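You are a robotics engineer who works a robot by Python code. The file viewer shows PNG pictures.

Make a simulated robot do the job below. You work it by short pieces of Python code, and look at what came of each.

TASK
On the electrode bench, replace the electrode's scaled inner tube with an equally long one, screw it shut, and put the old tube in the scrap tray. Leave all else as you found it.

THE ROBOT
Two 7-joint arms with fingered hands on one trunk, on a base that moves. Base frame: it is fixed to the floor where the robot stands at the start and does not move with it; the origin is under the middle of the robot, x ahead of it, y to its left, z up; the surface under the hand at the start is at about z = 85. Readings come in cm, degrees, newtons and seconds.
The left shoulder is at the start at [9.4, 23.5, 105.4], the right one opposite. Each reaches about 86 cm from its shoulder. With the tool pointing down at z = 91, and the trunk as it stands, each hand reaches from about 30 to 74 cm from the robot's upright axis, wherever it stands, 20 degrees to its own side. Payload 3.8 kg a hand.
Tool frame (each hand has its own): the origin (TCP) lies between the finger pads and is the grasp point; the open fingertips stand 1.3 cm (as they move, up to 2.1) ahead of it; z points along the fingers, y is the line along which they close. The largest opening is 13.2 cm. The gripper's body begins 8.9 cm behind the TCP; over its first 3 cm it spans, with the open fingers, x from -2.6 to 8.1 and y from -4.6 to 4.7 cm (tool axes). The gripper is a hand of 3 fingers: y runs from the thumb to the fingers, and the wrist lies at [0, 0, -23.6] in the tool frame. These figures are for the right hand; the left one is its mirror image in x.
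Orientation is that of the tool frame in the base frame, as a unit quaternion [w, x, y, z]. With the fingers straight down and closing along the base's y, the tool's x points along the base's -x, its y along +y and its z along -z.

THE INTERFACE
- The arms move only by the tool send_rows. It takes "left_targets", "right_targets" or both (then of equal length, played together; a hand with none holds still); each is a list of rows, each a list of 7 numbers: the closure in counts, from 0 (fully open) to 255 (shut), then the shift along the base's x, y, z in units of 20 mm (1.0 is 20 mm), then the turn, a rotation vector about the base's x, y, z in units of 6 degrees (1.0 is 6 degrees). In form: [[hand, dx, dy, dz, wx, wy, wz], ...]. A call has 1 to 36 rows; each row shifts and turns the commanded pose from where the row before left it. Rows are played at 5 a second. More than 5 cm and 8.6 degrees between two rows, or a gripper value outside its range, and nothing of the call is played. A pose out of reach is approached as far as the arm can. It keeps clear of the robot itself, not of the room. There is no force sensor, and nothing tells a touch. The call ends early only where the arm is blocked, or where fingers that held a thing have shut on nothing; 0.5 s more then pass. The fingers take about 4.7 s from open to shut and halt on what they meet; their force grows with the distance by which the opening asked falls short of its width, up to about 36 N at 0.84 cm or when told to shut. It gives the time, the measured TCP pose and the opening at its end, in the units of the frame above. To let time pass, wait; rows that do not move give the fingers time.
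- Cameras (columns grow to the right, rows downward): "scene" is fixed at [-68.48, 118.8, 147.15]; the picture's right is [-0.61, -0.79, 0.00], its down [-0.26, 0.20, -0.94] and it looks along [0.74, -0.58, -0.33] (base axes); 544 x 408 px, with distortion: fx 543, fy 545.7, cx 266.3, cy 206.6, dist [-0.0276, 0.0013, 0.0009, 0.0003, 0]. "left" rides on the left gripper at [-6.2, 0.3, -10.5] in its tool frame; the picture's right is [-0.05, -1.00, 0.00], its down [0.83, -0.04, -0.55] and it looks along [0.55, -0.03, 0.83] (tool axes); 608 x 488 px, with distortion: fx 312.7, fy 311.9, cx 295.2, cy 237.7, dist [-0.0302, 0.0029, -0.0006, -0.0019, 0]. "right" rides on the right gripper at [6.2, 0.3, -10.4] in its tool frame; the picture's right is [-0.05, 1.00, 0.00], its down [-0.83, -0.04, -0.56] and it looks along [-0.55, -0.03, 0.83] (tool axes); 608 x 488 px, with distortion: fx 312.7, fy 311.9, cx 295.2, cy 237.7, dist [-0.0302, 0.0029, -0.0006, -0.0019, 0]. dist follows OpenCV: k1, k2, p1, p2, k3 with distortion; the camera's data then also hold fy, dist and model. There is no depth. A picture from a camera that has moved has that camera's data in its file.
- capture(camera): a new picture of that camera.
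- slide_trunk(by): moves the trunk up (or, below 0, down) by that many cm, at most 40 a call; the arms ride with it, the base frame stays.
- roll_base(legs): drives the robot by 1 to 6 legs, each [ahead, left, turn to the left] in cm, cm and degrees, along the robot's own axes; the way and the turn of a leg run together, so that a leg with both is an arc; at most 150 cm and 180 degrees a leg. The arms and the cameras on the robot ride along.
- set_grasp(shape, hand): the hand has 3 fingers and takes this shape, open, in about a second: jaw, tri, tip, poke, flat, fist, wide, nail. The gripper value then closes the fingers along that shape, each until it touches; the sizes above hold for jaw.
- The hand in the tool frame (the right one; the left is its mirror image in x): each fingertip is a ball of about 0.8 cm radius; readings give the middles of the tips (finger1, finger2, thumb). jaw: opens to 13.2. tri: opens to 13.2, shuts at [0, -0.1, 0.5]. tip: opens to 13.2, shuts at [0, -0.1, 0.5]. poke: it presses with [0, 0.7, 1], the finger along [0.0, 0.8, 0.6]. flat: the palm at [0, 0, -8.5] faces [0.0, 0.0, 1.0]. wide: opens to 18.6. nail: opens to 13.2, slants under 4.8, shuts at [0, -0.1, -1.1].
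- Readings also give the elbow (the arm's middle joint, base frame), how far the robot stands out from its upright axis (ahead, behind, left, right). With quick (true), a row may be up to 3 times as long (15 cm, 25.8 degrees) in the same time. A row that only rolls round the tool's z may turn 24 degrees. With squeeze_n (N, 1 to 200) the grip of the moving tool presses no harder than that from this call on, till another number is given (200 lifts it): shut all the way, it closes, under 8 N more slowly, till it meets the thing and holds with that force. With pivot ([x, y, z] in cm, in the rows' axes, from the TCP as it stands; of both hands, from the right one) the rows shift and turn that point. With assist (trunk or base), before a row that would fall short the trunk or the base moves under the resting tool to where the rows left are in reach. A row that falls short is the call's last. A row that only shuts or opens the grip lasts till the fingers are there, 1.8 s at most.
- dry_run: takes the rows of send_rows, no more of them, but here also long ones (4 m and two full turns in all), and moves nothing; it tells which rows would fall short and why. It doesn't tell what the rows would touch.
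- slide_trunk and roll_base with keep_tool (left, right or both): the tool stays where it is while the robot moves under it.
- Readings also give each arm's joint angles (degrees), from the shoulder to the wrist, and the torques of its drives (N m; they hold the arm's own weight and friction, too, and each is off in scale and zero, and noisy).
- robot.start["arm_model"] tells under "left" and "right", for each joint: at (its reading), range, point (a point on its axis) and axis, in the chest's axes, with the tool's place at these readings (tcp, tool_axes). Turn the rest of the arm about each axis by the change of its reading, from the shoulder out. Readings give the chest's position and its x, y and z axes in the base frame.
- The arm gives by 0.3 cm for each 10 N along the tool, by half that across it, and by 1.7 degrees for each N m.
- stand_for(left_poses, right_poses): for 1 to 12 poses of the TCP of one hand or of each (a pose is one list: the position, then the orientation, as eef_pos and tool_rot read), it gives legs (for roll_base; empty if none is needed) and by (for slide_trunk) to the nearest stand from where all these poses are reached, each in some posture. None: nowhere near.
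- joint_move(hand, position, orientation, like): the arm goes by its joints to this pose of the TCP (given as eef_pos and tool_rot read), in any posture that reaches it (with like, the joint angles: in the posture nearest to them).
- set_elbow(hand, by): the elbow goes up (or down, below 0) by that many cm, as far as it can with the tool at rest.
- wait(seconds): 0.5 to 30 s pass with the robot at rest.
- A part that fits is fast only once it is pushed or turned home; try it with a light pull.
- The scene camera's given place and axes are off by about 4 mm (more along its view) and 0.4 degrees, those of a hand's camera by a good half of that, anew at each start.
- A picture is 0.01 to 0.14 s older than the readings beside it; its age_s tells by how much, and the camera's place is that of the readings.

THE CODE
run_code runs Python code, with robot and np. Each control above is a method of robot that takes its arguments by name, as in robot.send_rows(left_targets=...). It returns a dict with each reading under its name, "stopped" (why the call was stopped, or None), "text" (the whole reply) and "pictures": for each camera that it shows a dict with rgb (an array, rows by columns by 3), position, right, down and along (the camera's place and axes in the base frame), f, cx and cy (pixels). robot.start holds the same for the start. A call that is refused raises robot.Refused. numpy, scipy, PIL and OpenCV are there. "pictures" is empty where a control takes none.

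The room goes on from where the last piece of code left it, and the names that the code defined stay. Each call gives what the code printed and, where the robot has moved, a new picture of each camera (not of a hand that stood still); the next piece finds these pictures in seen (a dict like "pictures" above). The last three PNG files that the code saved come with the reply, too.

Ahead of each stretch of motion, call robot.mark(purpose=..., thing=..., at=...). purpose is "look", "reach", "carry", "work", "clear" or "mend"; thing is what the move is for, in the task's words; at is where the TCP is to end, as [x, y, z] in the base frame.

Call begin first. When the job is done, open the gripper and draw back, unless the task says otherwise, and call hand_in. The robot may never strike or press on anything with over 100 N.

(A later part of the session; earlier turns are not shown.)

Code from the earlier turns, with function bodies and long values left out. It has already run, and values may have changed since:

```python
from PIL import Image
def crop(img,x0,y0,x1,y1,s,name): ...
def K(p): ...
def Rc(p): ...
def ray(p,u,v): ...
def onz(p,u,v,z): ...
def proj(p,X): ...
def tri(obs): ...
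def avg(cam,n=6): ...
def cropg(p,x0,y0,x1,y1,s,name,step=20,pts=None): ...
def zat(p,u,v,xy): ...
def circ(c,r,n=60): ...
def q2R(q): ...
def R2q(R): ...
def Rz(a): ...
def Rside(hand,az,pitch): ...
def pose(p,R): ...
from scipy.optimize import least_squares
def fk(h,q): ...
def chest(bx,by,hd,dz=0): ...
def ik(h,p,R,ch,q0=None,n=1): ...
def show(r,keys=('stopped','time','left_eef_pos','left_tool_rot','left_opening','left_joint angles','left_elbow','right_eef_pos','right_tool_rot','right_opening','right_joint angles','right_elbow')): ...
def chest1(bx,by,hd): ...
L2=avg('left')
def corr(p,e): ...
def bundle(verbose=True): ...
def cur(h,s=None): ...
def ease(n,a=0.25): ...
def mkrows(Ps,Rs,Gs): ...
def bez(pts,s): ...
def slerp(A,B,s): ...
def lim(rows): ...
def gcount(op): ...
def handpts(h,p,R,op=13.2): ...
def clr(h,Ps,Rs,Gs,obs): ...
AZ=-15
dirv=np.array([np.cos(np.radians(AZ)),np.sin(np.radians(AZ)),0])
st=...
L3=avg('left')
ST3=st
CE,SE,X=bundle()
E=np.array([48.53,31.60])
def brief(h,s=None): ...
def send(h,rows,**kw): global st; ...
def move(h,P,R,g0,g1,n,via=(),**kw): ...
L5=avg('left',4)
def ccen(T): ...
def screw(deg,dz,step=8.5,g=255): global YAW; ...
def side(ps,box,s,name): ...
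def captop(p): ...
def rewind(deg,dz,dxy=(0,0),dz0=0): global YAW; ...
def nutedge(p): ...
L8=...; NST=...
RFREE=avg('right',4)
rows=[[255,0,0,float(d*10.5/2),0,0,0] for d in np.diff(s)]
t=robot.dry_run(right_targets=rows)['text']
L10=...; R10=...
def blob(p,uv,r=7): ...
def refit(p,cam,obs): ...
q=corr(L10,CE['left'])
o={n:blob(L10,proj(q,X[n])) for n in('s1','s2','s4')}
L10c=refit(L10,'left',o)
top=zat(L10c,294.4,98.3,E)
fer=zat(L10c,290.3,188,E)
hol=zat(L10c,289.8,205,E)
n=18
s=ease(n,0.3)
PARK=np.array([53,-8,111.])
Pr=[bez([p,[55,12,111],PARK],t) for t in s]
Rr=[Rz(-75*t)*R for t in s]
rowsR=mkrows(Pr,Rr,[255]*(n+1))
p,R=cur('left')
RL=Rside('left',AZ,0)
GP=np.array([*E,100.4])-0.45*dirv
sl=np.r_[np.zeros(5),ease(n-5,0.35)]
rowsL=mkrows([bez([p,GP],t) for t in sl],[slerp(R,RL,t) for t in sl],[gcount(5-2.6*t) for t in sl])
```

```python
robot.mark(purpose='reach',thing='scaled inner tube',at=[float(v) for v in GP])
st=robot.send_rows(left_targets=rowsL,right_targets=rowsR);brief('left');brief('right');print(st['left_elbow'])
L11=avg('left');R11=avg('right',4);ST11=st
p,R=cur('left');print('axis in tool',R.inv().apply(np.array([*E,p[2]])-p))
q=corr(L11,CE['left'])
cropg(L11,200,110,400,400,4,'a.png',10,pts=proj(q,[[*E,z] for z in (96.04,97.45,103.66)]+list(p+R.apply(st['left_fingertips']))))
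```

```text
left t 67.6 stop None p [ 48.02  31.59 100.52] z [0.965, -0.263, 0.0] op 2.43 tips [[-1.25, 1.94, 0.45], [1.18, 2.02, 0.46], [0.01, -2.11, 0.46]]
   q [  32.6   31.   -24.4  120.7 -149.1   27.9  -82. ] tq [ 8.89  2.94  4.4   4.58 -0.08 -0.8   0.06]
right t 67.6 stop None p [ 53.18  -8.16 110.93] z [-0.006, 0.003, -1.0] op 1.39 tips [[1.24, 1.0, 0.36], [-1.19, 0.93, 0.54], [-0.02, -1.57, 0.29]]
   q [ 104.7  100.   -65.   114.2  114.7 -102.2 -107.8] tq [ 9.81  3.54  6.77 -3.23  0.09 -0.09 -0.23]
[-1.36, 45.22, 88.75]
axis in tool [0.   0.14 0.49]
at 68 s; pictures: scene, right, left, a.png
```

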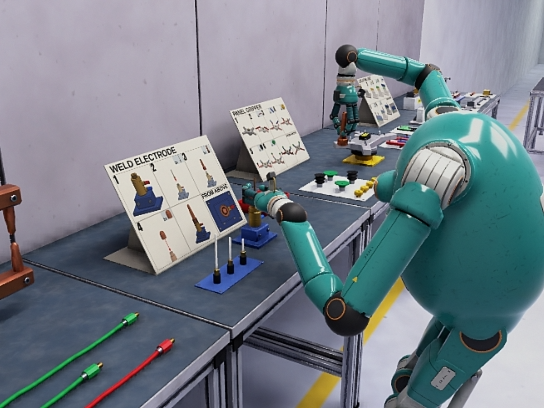

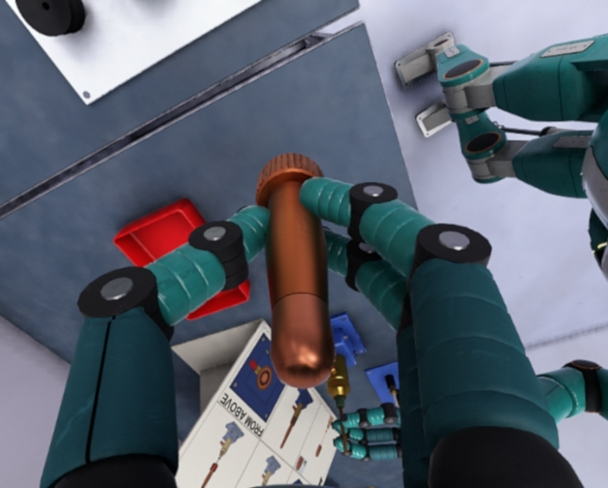

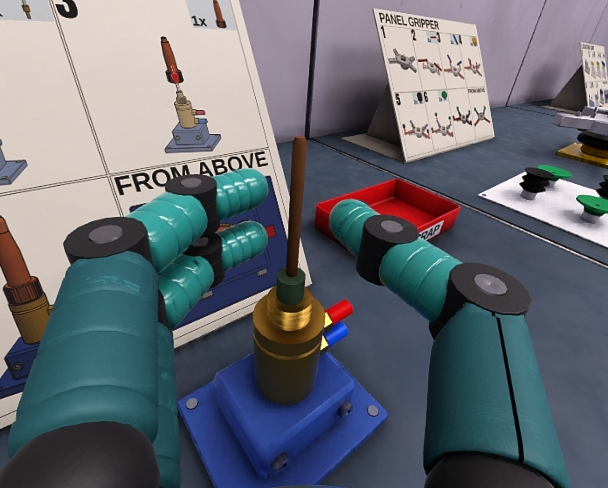

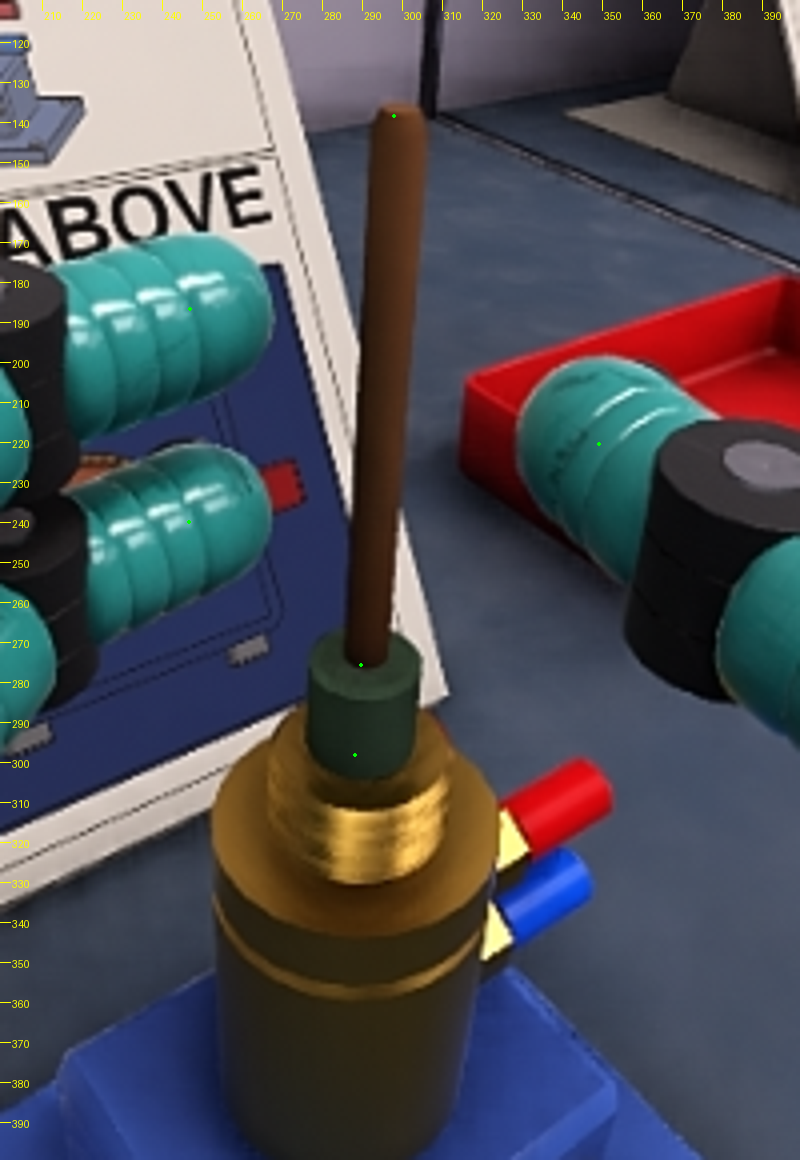

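```python
d=RL.apply([0,0.15,0.0])/2
send('left',[[gcount(1.8),*map(float,d),0,0,0],[255,0,0,0,0,0,0]]);brief('left')
L12=avg('left',4);ST12=st
if 0.1<st['left_opening']<0.9:
    robot.mark(purpose='work',thing='scaled inner tube',at=[48.1,31.7,104.5])
    s=ease(8,0.35);send('left',[[255,0,0,float(d*4/2),0,0,0] for d in np.diff(s)]);brief('left')
L13=avg('left');ST13=st
side([L12,L13],(230,120,350,400),5,'a.png')
```

```text
left t 69.8 stop None p [ 48.74  31.45 100.49] z [0.965, -0.261, 0.0] op 0.0 tips [[-1.14, 0.24, 0.2], [1.08, 0.29, 0.23], [0.03, -0.3, 0.12]]
   q [  33.4   30.2  -24.6  119.7 -149.4   27.8  -82. ] tq [ 5.57  6.55  5.9   3.95 -0.36 -0.19  0.03]
at 70 s; pictures: scene, left, a.png
```

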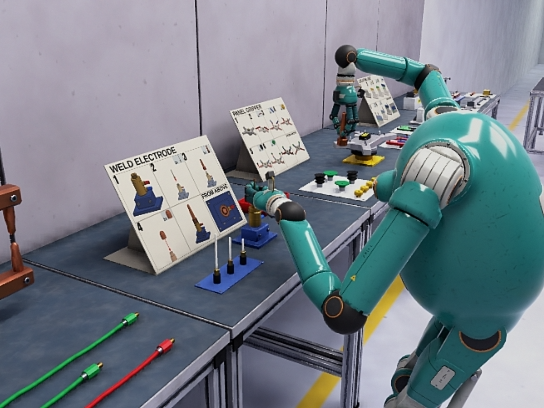

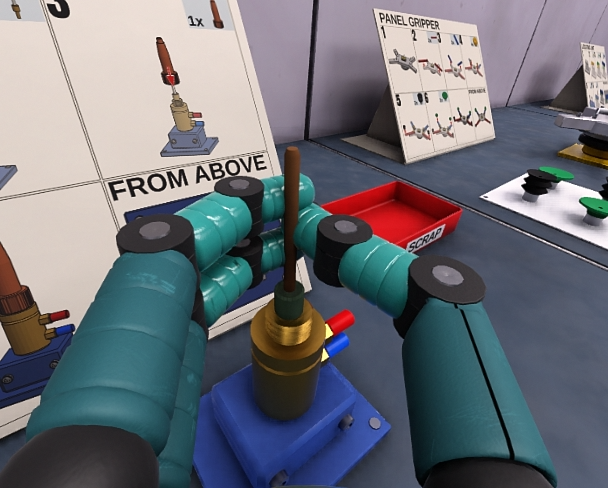

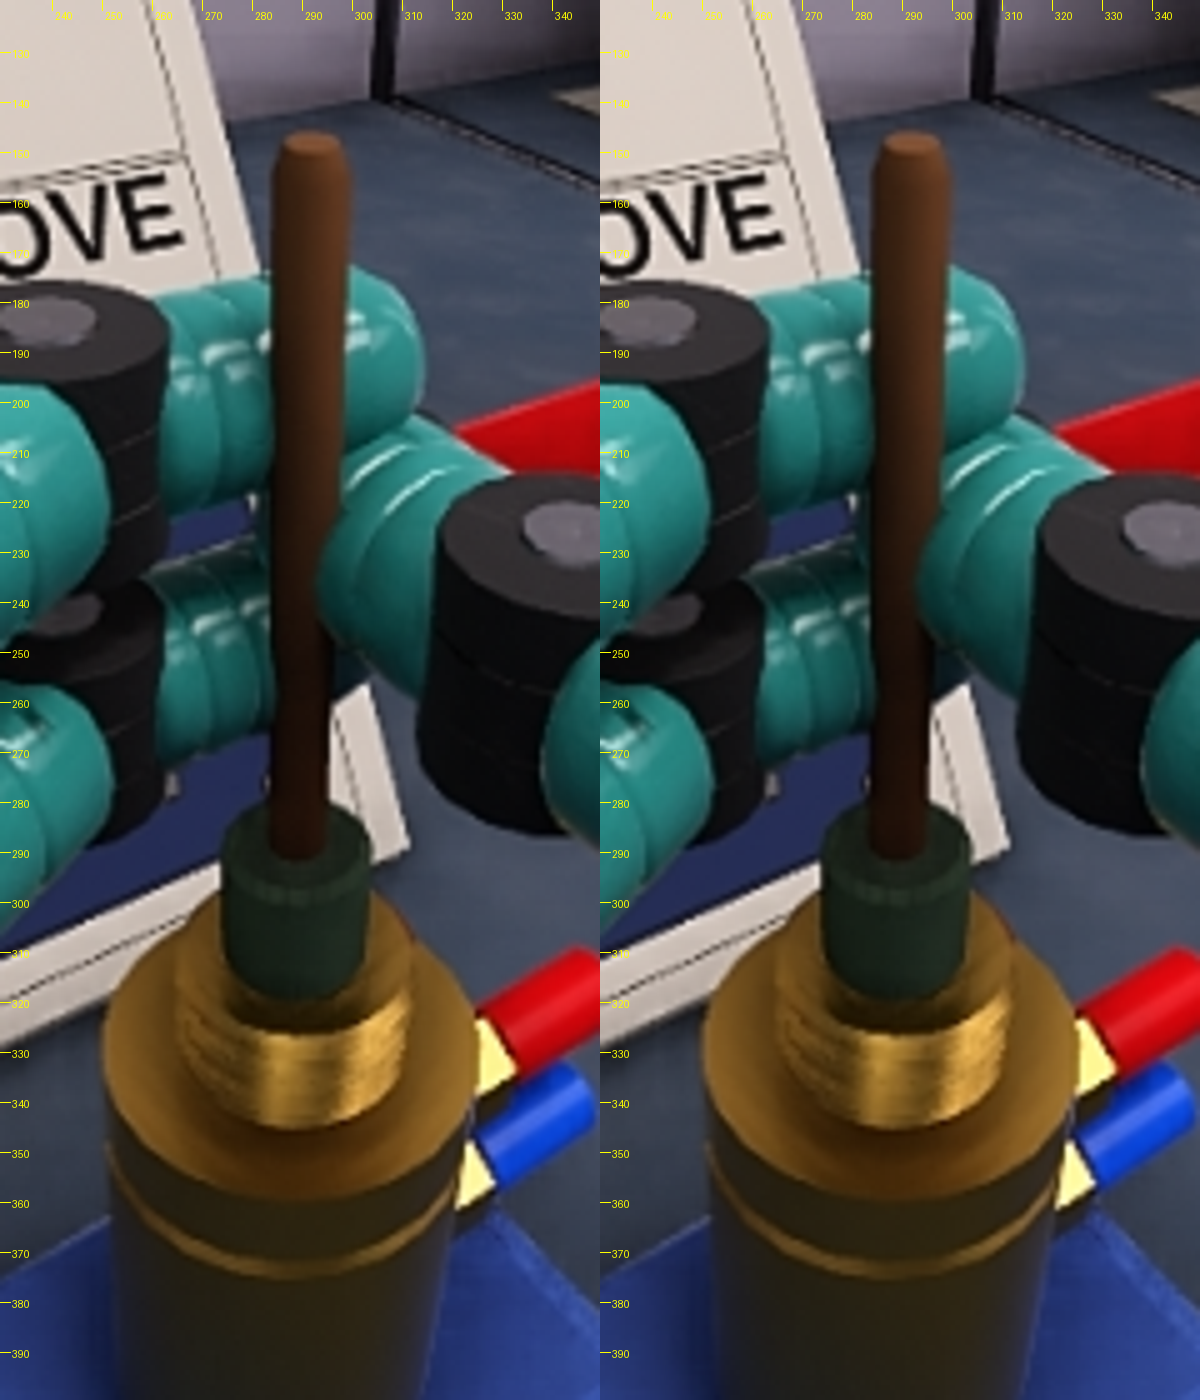

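```python
for Lx,sx,tp,fe in [(L11,ST11,(299.7,136.5),(290.8,274.5)),(L12,ST12,(291.8,148.3),(288.8,288.5))]:
    q=corr(Lx,CE['left']);p,R=cur('left',sx)
    for uv,z in ((tp,103.7),(fe,97.45)):
        P=onz(q,*uv,z);print(P,R.inv().apply(P-p))
R12=avg('right',4)
robot.mark(purpose='mend',thing='scaled inner tube',at=[48.1,31.7,100.5])
send('left',[[gcount(1.6),0,0,0,0,0,0]]);brief('left')
L14=avg('left');ST14=st;R14=avg('right',4)
side([L11,L14],(230,120,370,400),4.5,'a.png');side([R11,R12,R14],(315,370,375,470),8,'b.png')
```

```text
[ 48.62  31.51 103.7 ] [-3.18  0.08  0.6 ]
[48.61 31.53 97.45] [3.07 0.09 0.58]
[ 48.32  31.85 103.7 ] [-3.21  0.27 -0.51]
[48.51 31.6  97.45] [ 3.04  0.09 -0.26]
left t 71.3 stop None p [ 48.05  31.77 100.44] z [0.966, -0.257, 0.0] op 1.73 tips [[-1.19, 1.63, 0.47], [1.15, 1.55, 0.5], [-0.02, -1.79, 0.42]]
   q [  32.5   30.8  -24.2  120.5 -149.3   27.9  -81.9] tq [ 9.51  3.16  3.98  4.44  0.   -0.88  0.02]
at 71 s; pictures: scene, left, a.png, b.png
```

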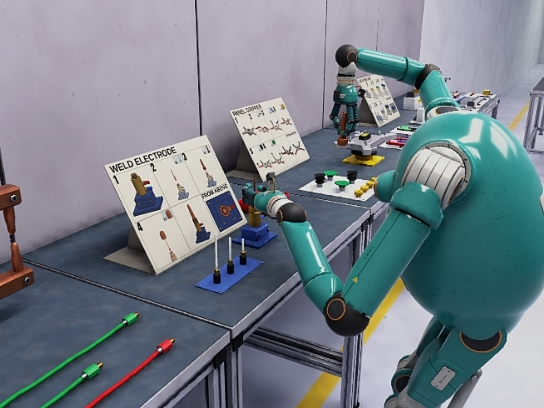

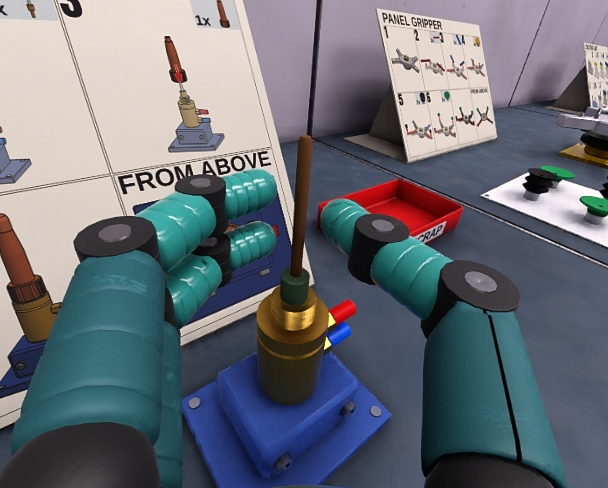

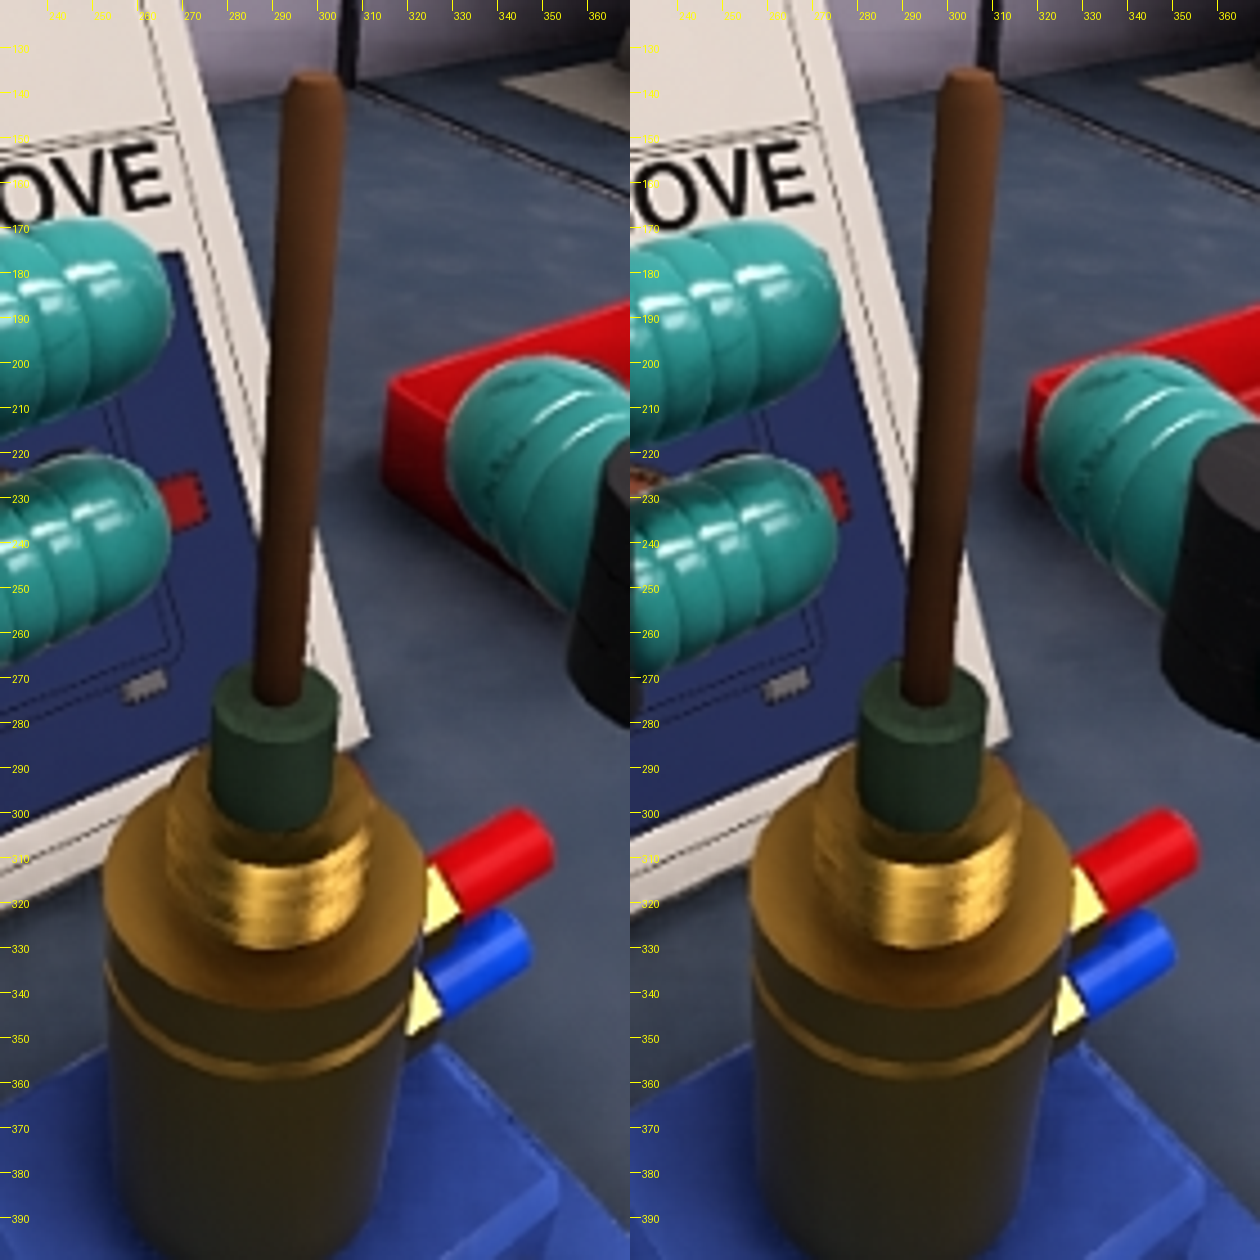

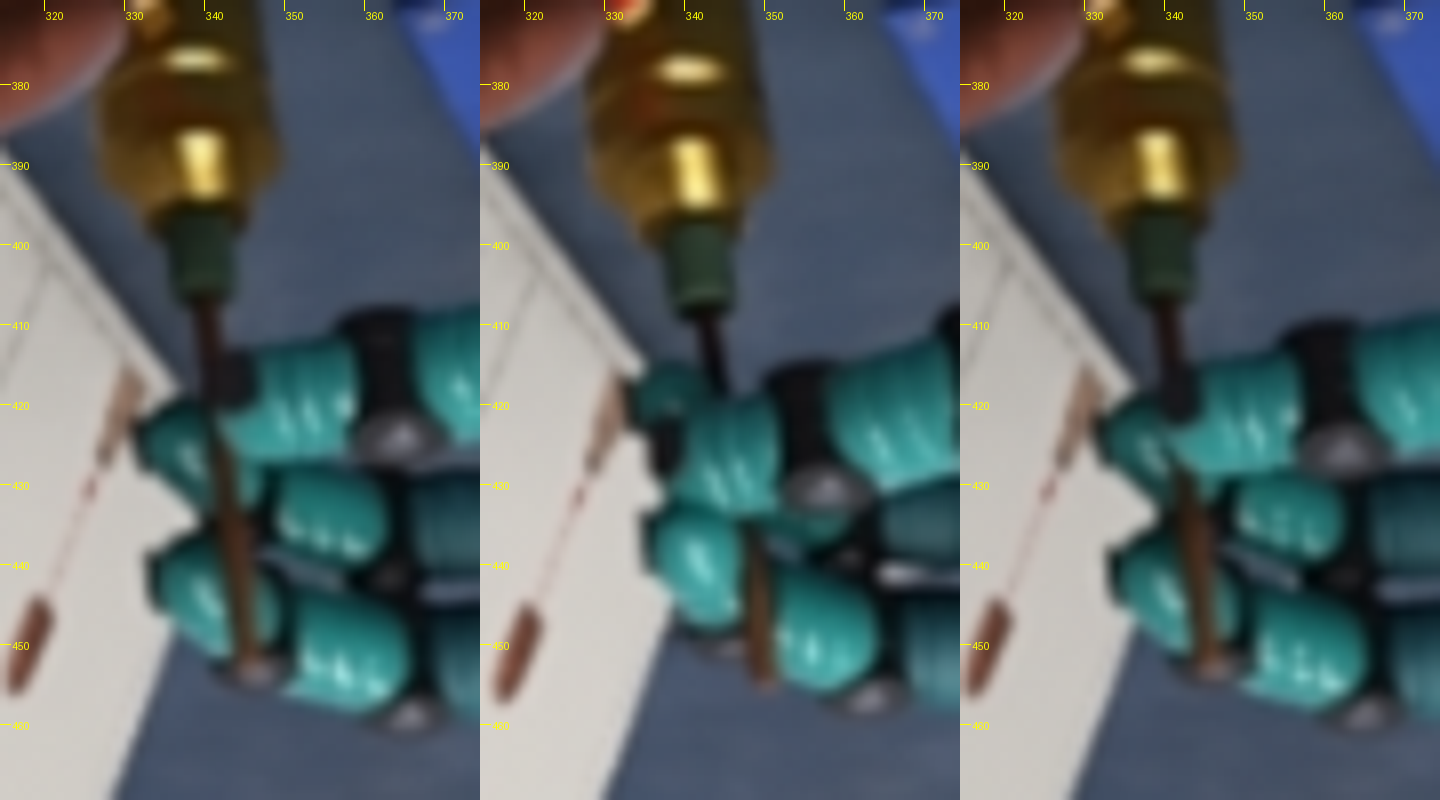

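```python
def toolcam(p,s,h):
    P,R=cur(h,s);q=dict(p);q['position']=R.inv().apply(np.array(p['position'])-P)
    for k in('right','down','along'): q[k]=R.inv().apply(p[k])
    return q
def ballout(q,c,r,n=40):
    o=q['position'];d=np.array(c)-o;D=np.linalg.norm(d);d=d/D;a=np.cross(d,[0,1,0]);a/=np.linalg.norm(a);b=np.cross(d,a)
    t=np.linspace(0,2*np.pi,n,endpoint=False);rr=r*np.sqrt(1-(r/D)**2)
    return proj(q,np.array(c)-d*r*r/D+rr*(np.outer(np.cos(t),a)+np.outer(np.sin(t),b)))
TL=toolcam(L14,ST14,'left');print({k:np.round(TL[k],4).tolist() for k in('position','right','down','along')})
ims=[]
for Lx,sx in [(L2,robot.start),(L3,ST3),(L14,ST14)]:
    q=corr(TL,CE['left']);row=[]
    for c in sx['left_fingertips']:
        u,v=proj(q,c).astype(int);cropg(Lx,u-35,v-32,u+35,v+32,6,'t.png',10,pts=ballout(q,c,0.8));row.append(np.array(Image.open('t.png')))
    ims.append(np.hstack(row))
import os;os.remove('t.png')
Image.fromarray(np.vstack(ims)).save('a.png')
p,R=cur('left',ST14);q=corr(R14,CE['right'])
pts=np.vstack([ballout(q,p+R.apply(c),0.8,20) for c in ST14['left_fingertips']]+[proj(q,[[*E,z] for z in np.linspace(94.9,103.7,9)])])
cropg(R14,315,380,375,465,12,'b.png',10,pts=pts)
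```

```text
{'position': [-6.2625, 0.4359, -10.4015], 'right': [-0.0517, -0.9986, -0.0011], 'down': [0.8306, -0.0424, -0.5553], 'along': [0.5545, -0.0296, 0.8317]}
at 71 s; pictures: a.png, b.png
```

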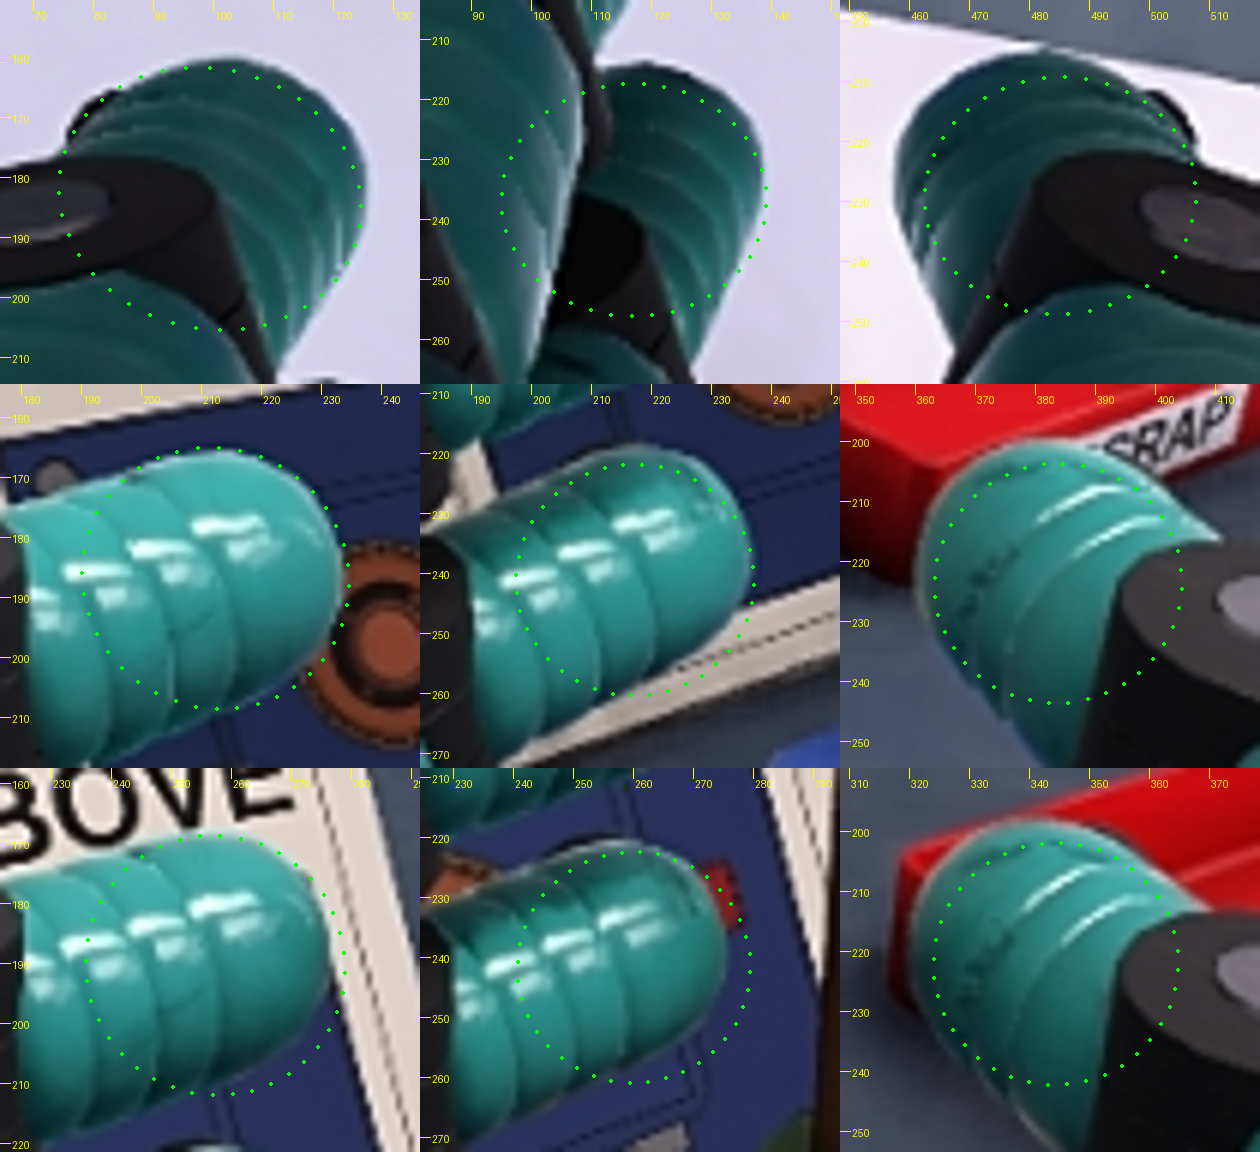

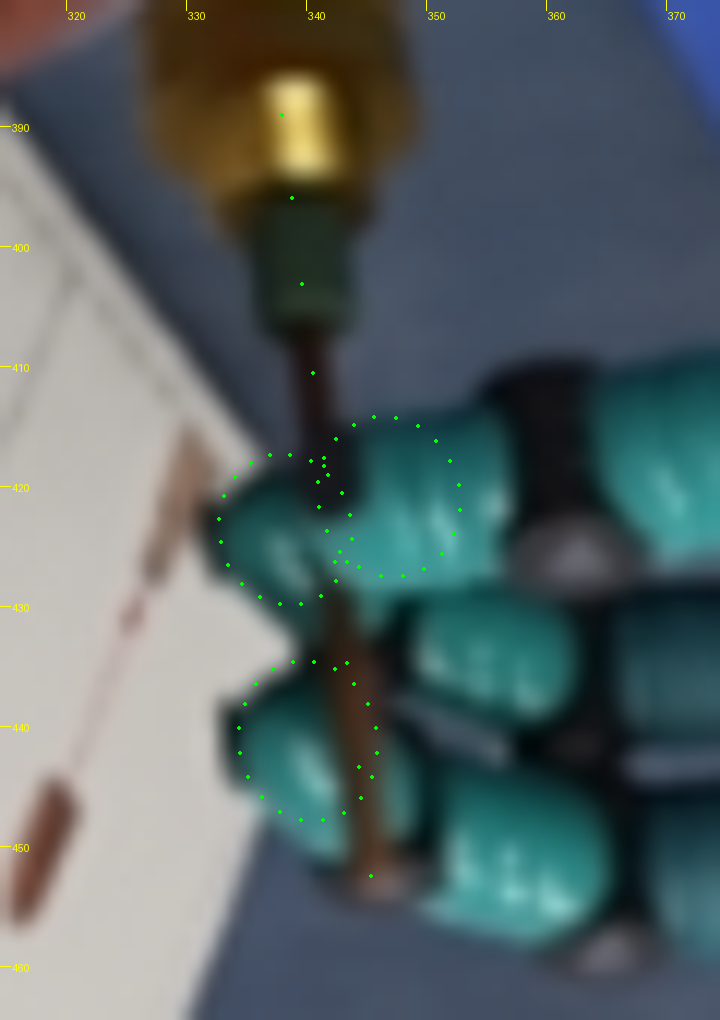

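```python
GT=gcount(0.2)
d=RL.apply([0,0,-0.08])/2
send('left',[[GT,*map(float,d),0,0,0],[GT,0,0,0,0,0,0],[GT,0,0,0,0,0,0],[GT,0,0,0,0,0,0]],squeeze_n=15);brief('left')
L15=avg('left',4);ST15=st;R15=avg('right',4)
side([L14,L15],(230,120,370,400),4.5,'a.png');side([R14,R15],(315,370,375,470),8,'b.png')
```

```text
left t 73.0 stop None p [ 48.    31.81 100.44] z [0.966, -0.257, 0.001] op 0.14 tips [[-1.21, 0.9, 0.44], [1.21, 0.8, 0.52], [0.03, -0.78, 0.26]]
   q [  32.5   30.9  -24.2  120.6 -149.2   27.8  -81.9] tq [ 9.16  3.24  4.02  4.19 -0.04 -0.79 -0.02]
at 73 s; pictures: scene, left, a.png, b.png
```

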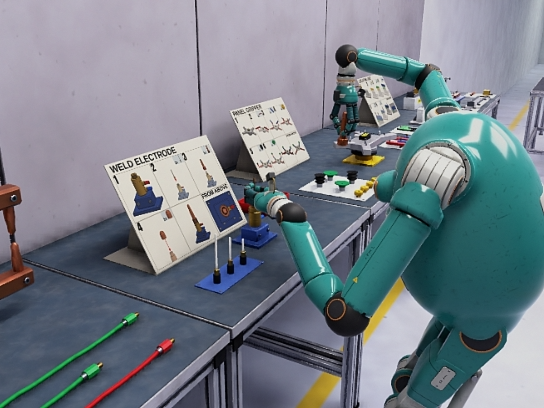

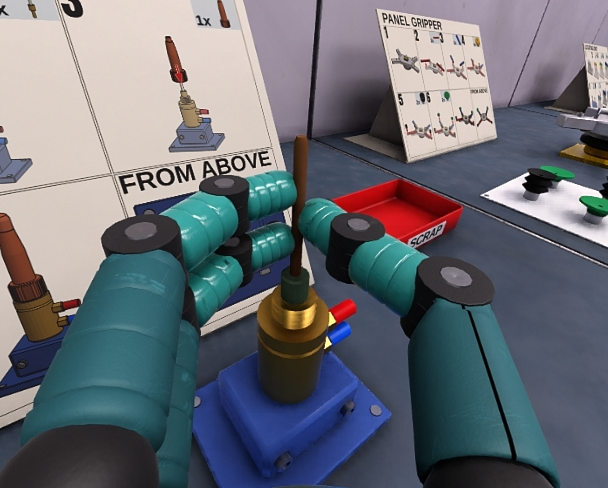

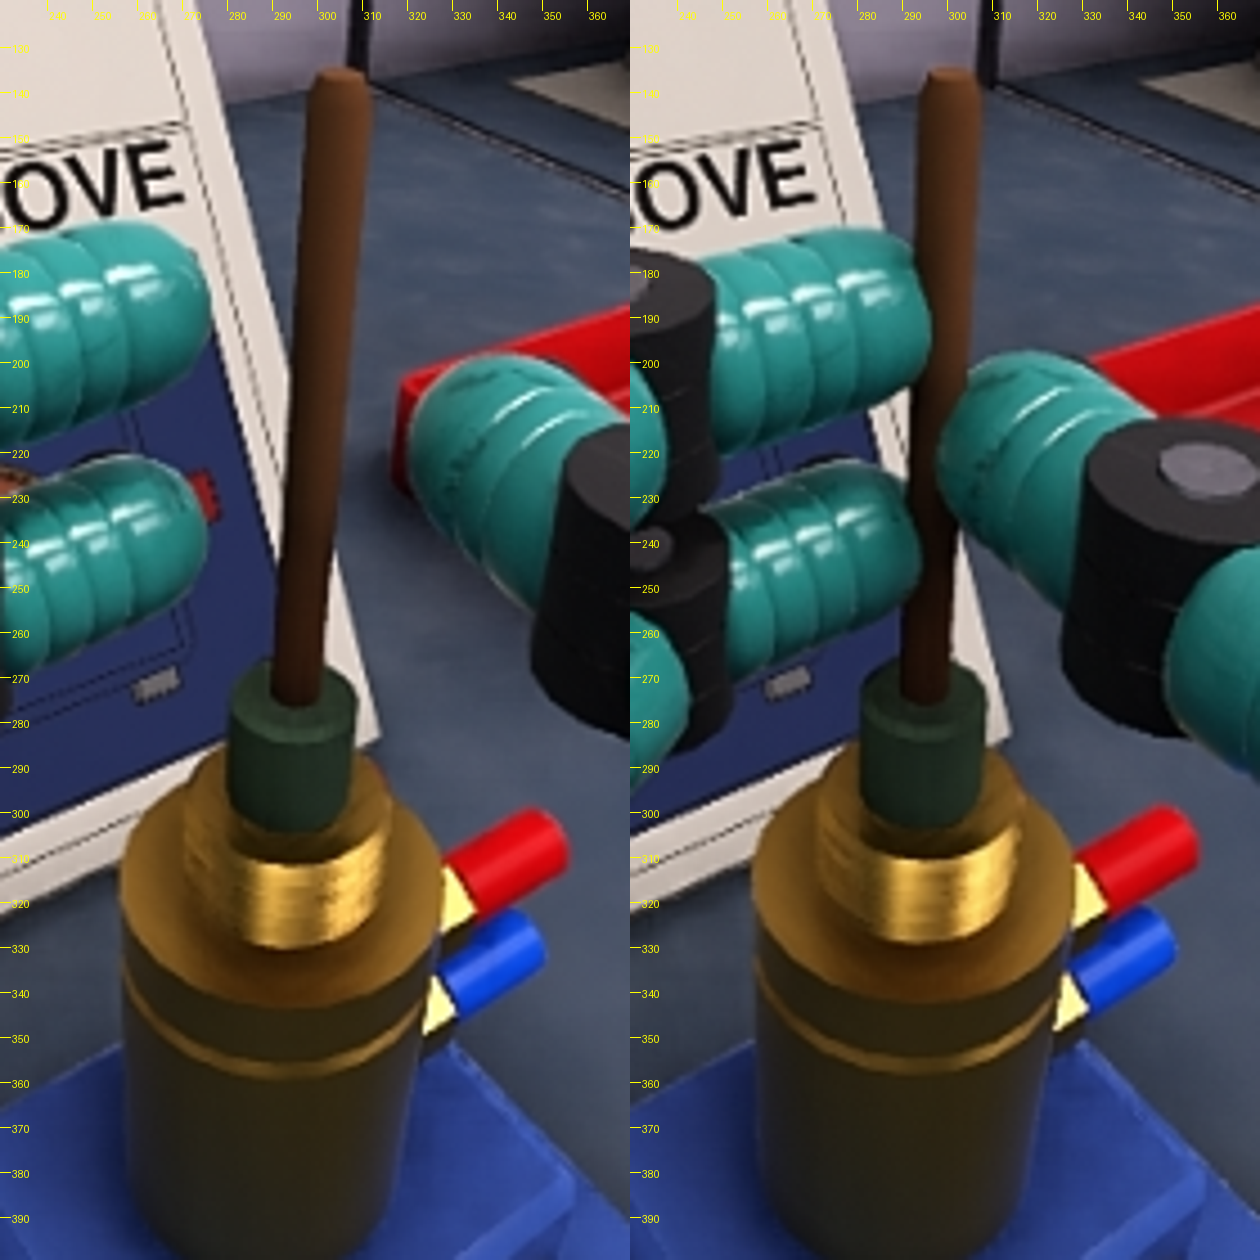

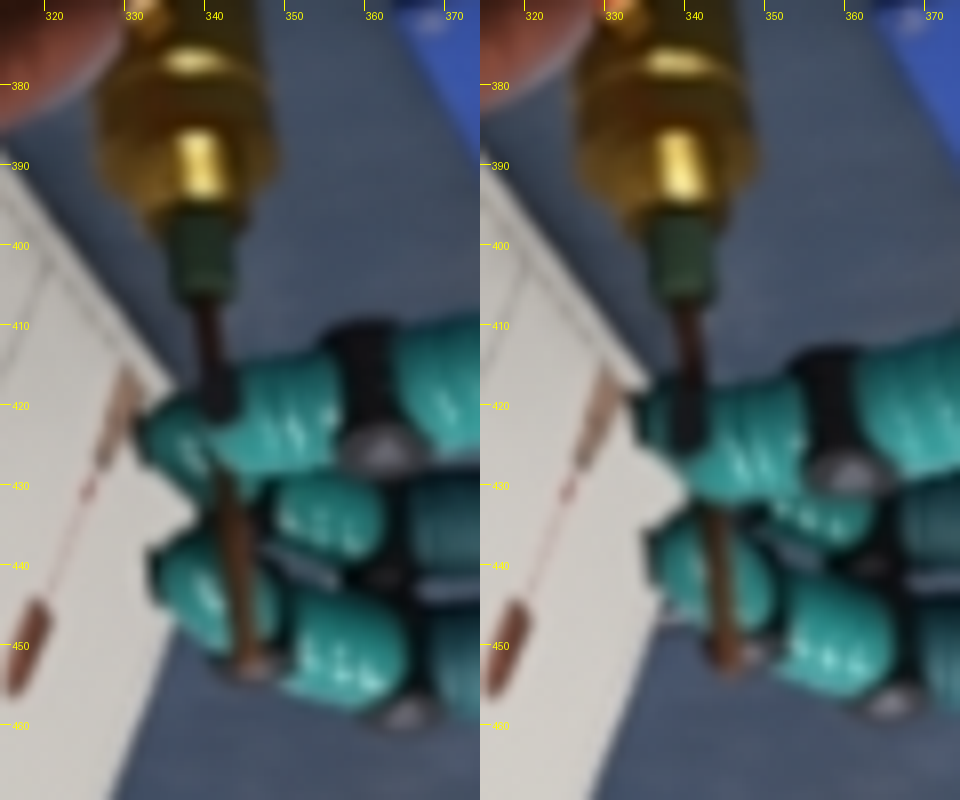

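```python
robot.mark(purpose='work',thing='scaled inner tube',at=[48.0,31.7,104.5])
d=RL.apply([0,-0.1,0])/2
send('left',[[GT,float(d[0]),float(d[1]),0.1,0,0,0]]+[[GT,0,0,0.15,0,0,0]]*4);brief('left')
L16=avg('left',4);ST16=st
side([L15,L16],(230,120,370,400),4.5,'a.png')
```

```text
left t 74.4 stop None p [ 48.02  31.68 101.84] z [0.966, -0.257, 0.001] op 0.13 tips [[-1.22, 0.82, 0.46], [1.21, 0.8, 0.52], [0.03, -0.78, 0.26]]
   q [  33.5   30.6  -23.2  122.  -149.3   30.4  -81. ] tq [ 9.75  3.29  4.08  4.32 -0.03 -0.81  0.04]
at 74 s; pictures: scene, left, a.png
```

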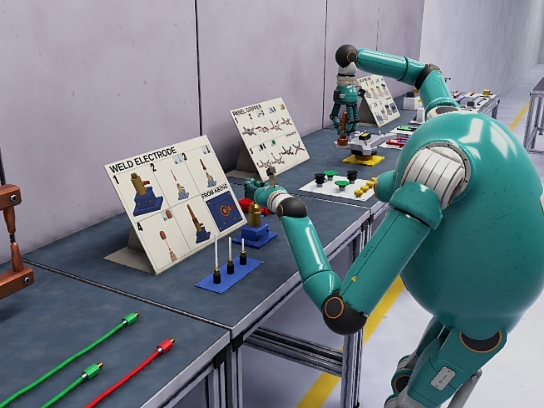

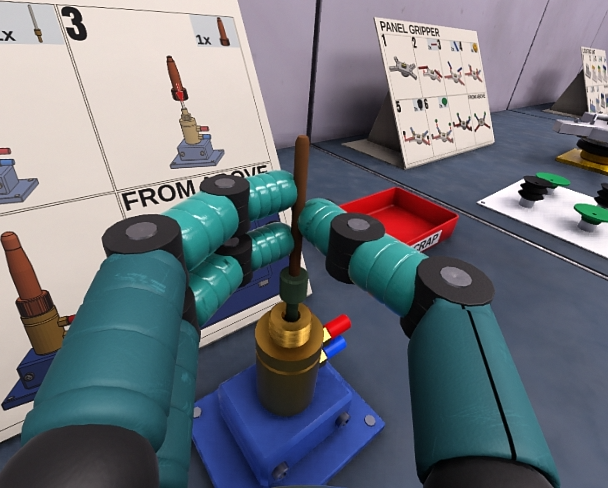

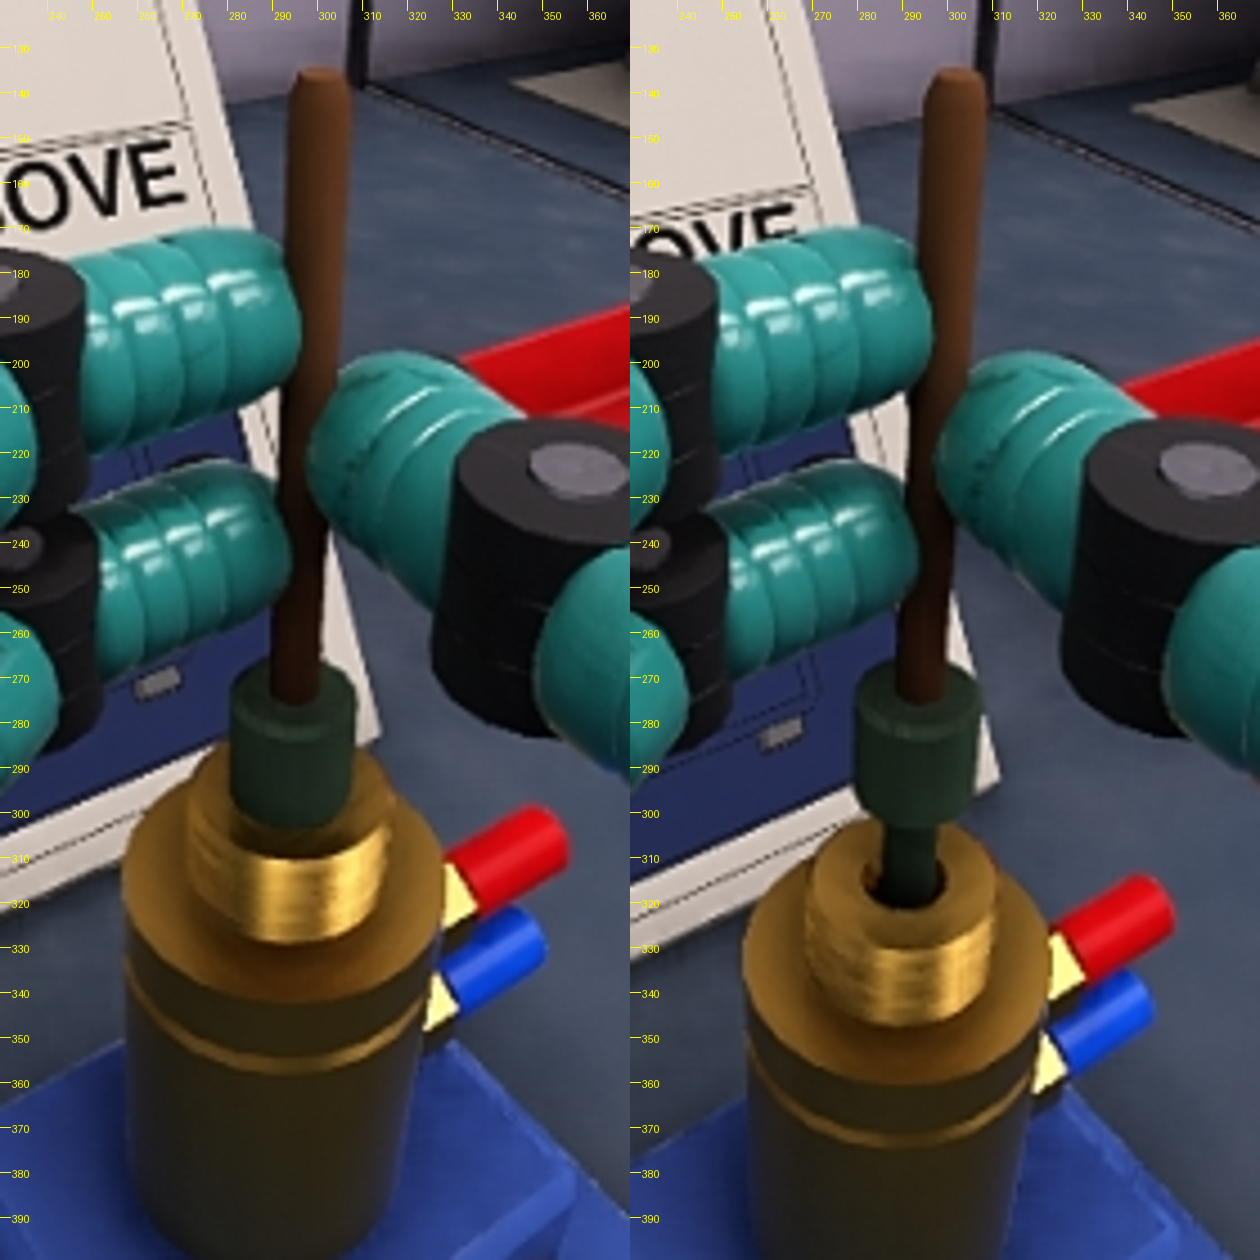

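```python
send('left',[[GT,0,0,0.25,0,0,0],[GT,0,0,0.4,0,0,0],[GT,0,0,0.35,0,0,0]]);brief('left')
L17=avg('left',4);ST17=st;R17=avg('right',4)
side([L16,L17],(250,250,340,380),7,'a.png');cropg(L17,310,150,480,300,6,'b.png',10);cropg(R17,100,180,400,488,4,'c.png',10)
```

```text
left t 75.4 stop None p [ 47.97  31.74 103.87] z [0.966, -0.257, 0.001] op 0.14 tips [[-1.22, 0.82, 0.46], [1.21, 0.8, 0.52], [0.03, -0.78, 0.26]]
   q [  35.3   30.6  -21.9  123.6 -148.9   33.8  -79.8] tq [10.16  4.07  4.25  3.94 -0.03 -0.9   0.02]
at 75 s; pictures: scene, left, a.png, b.png, c.png
```

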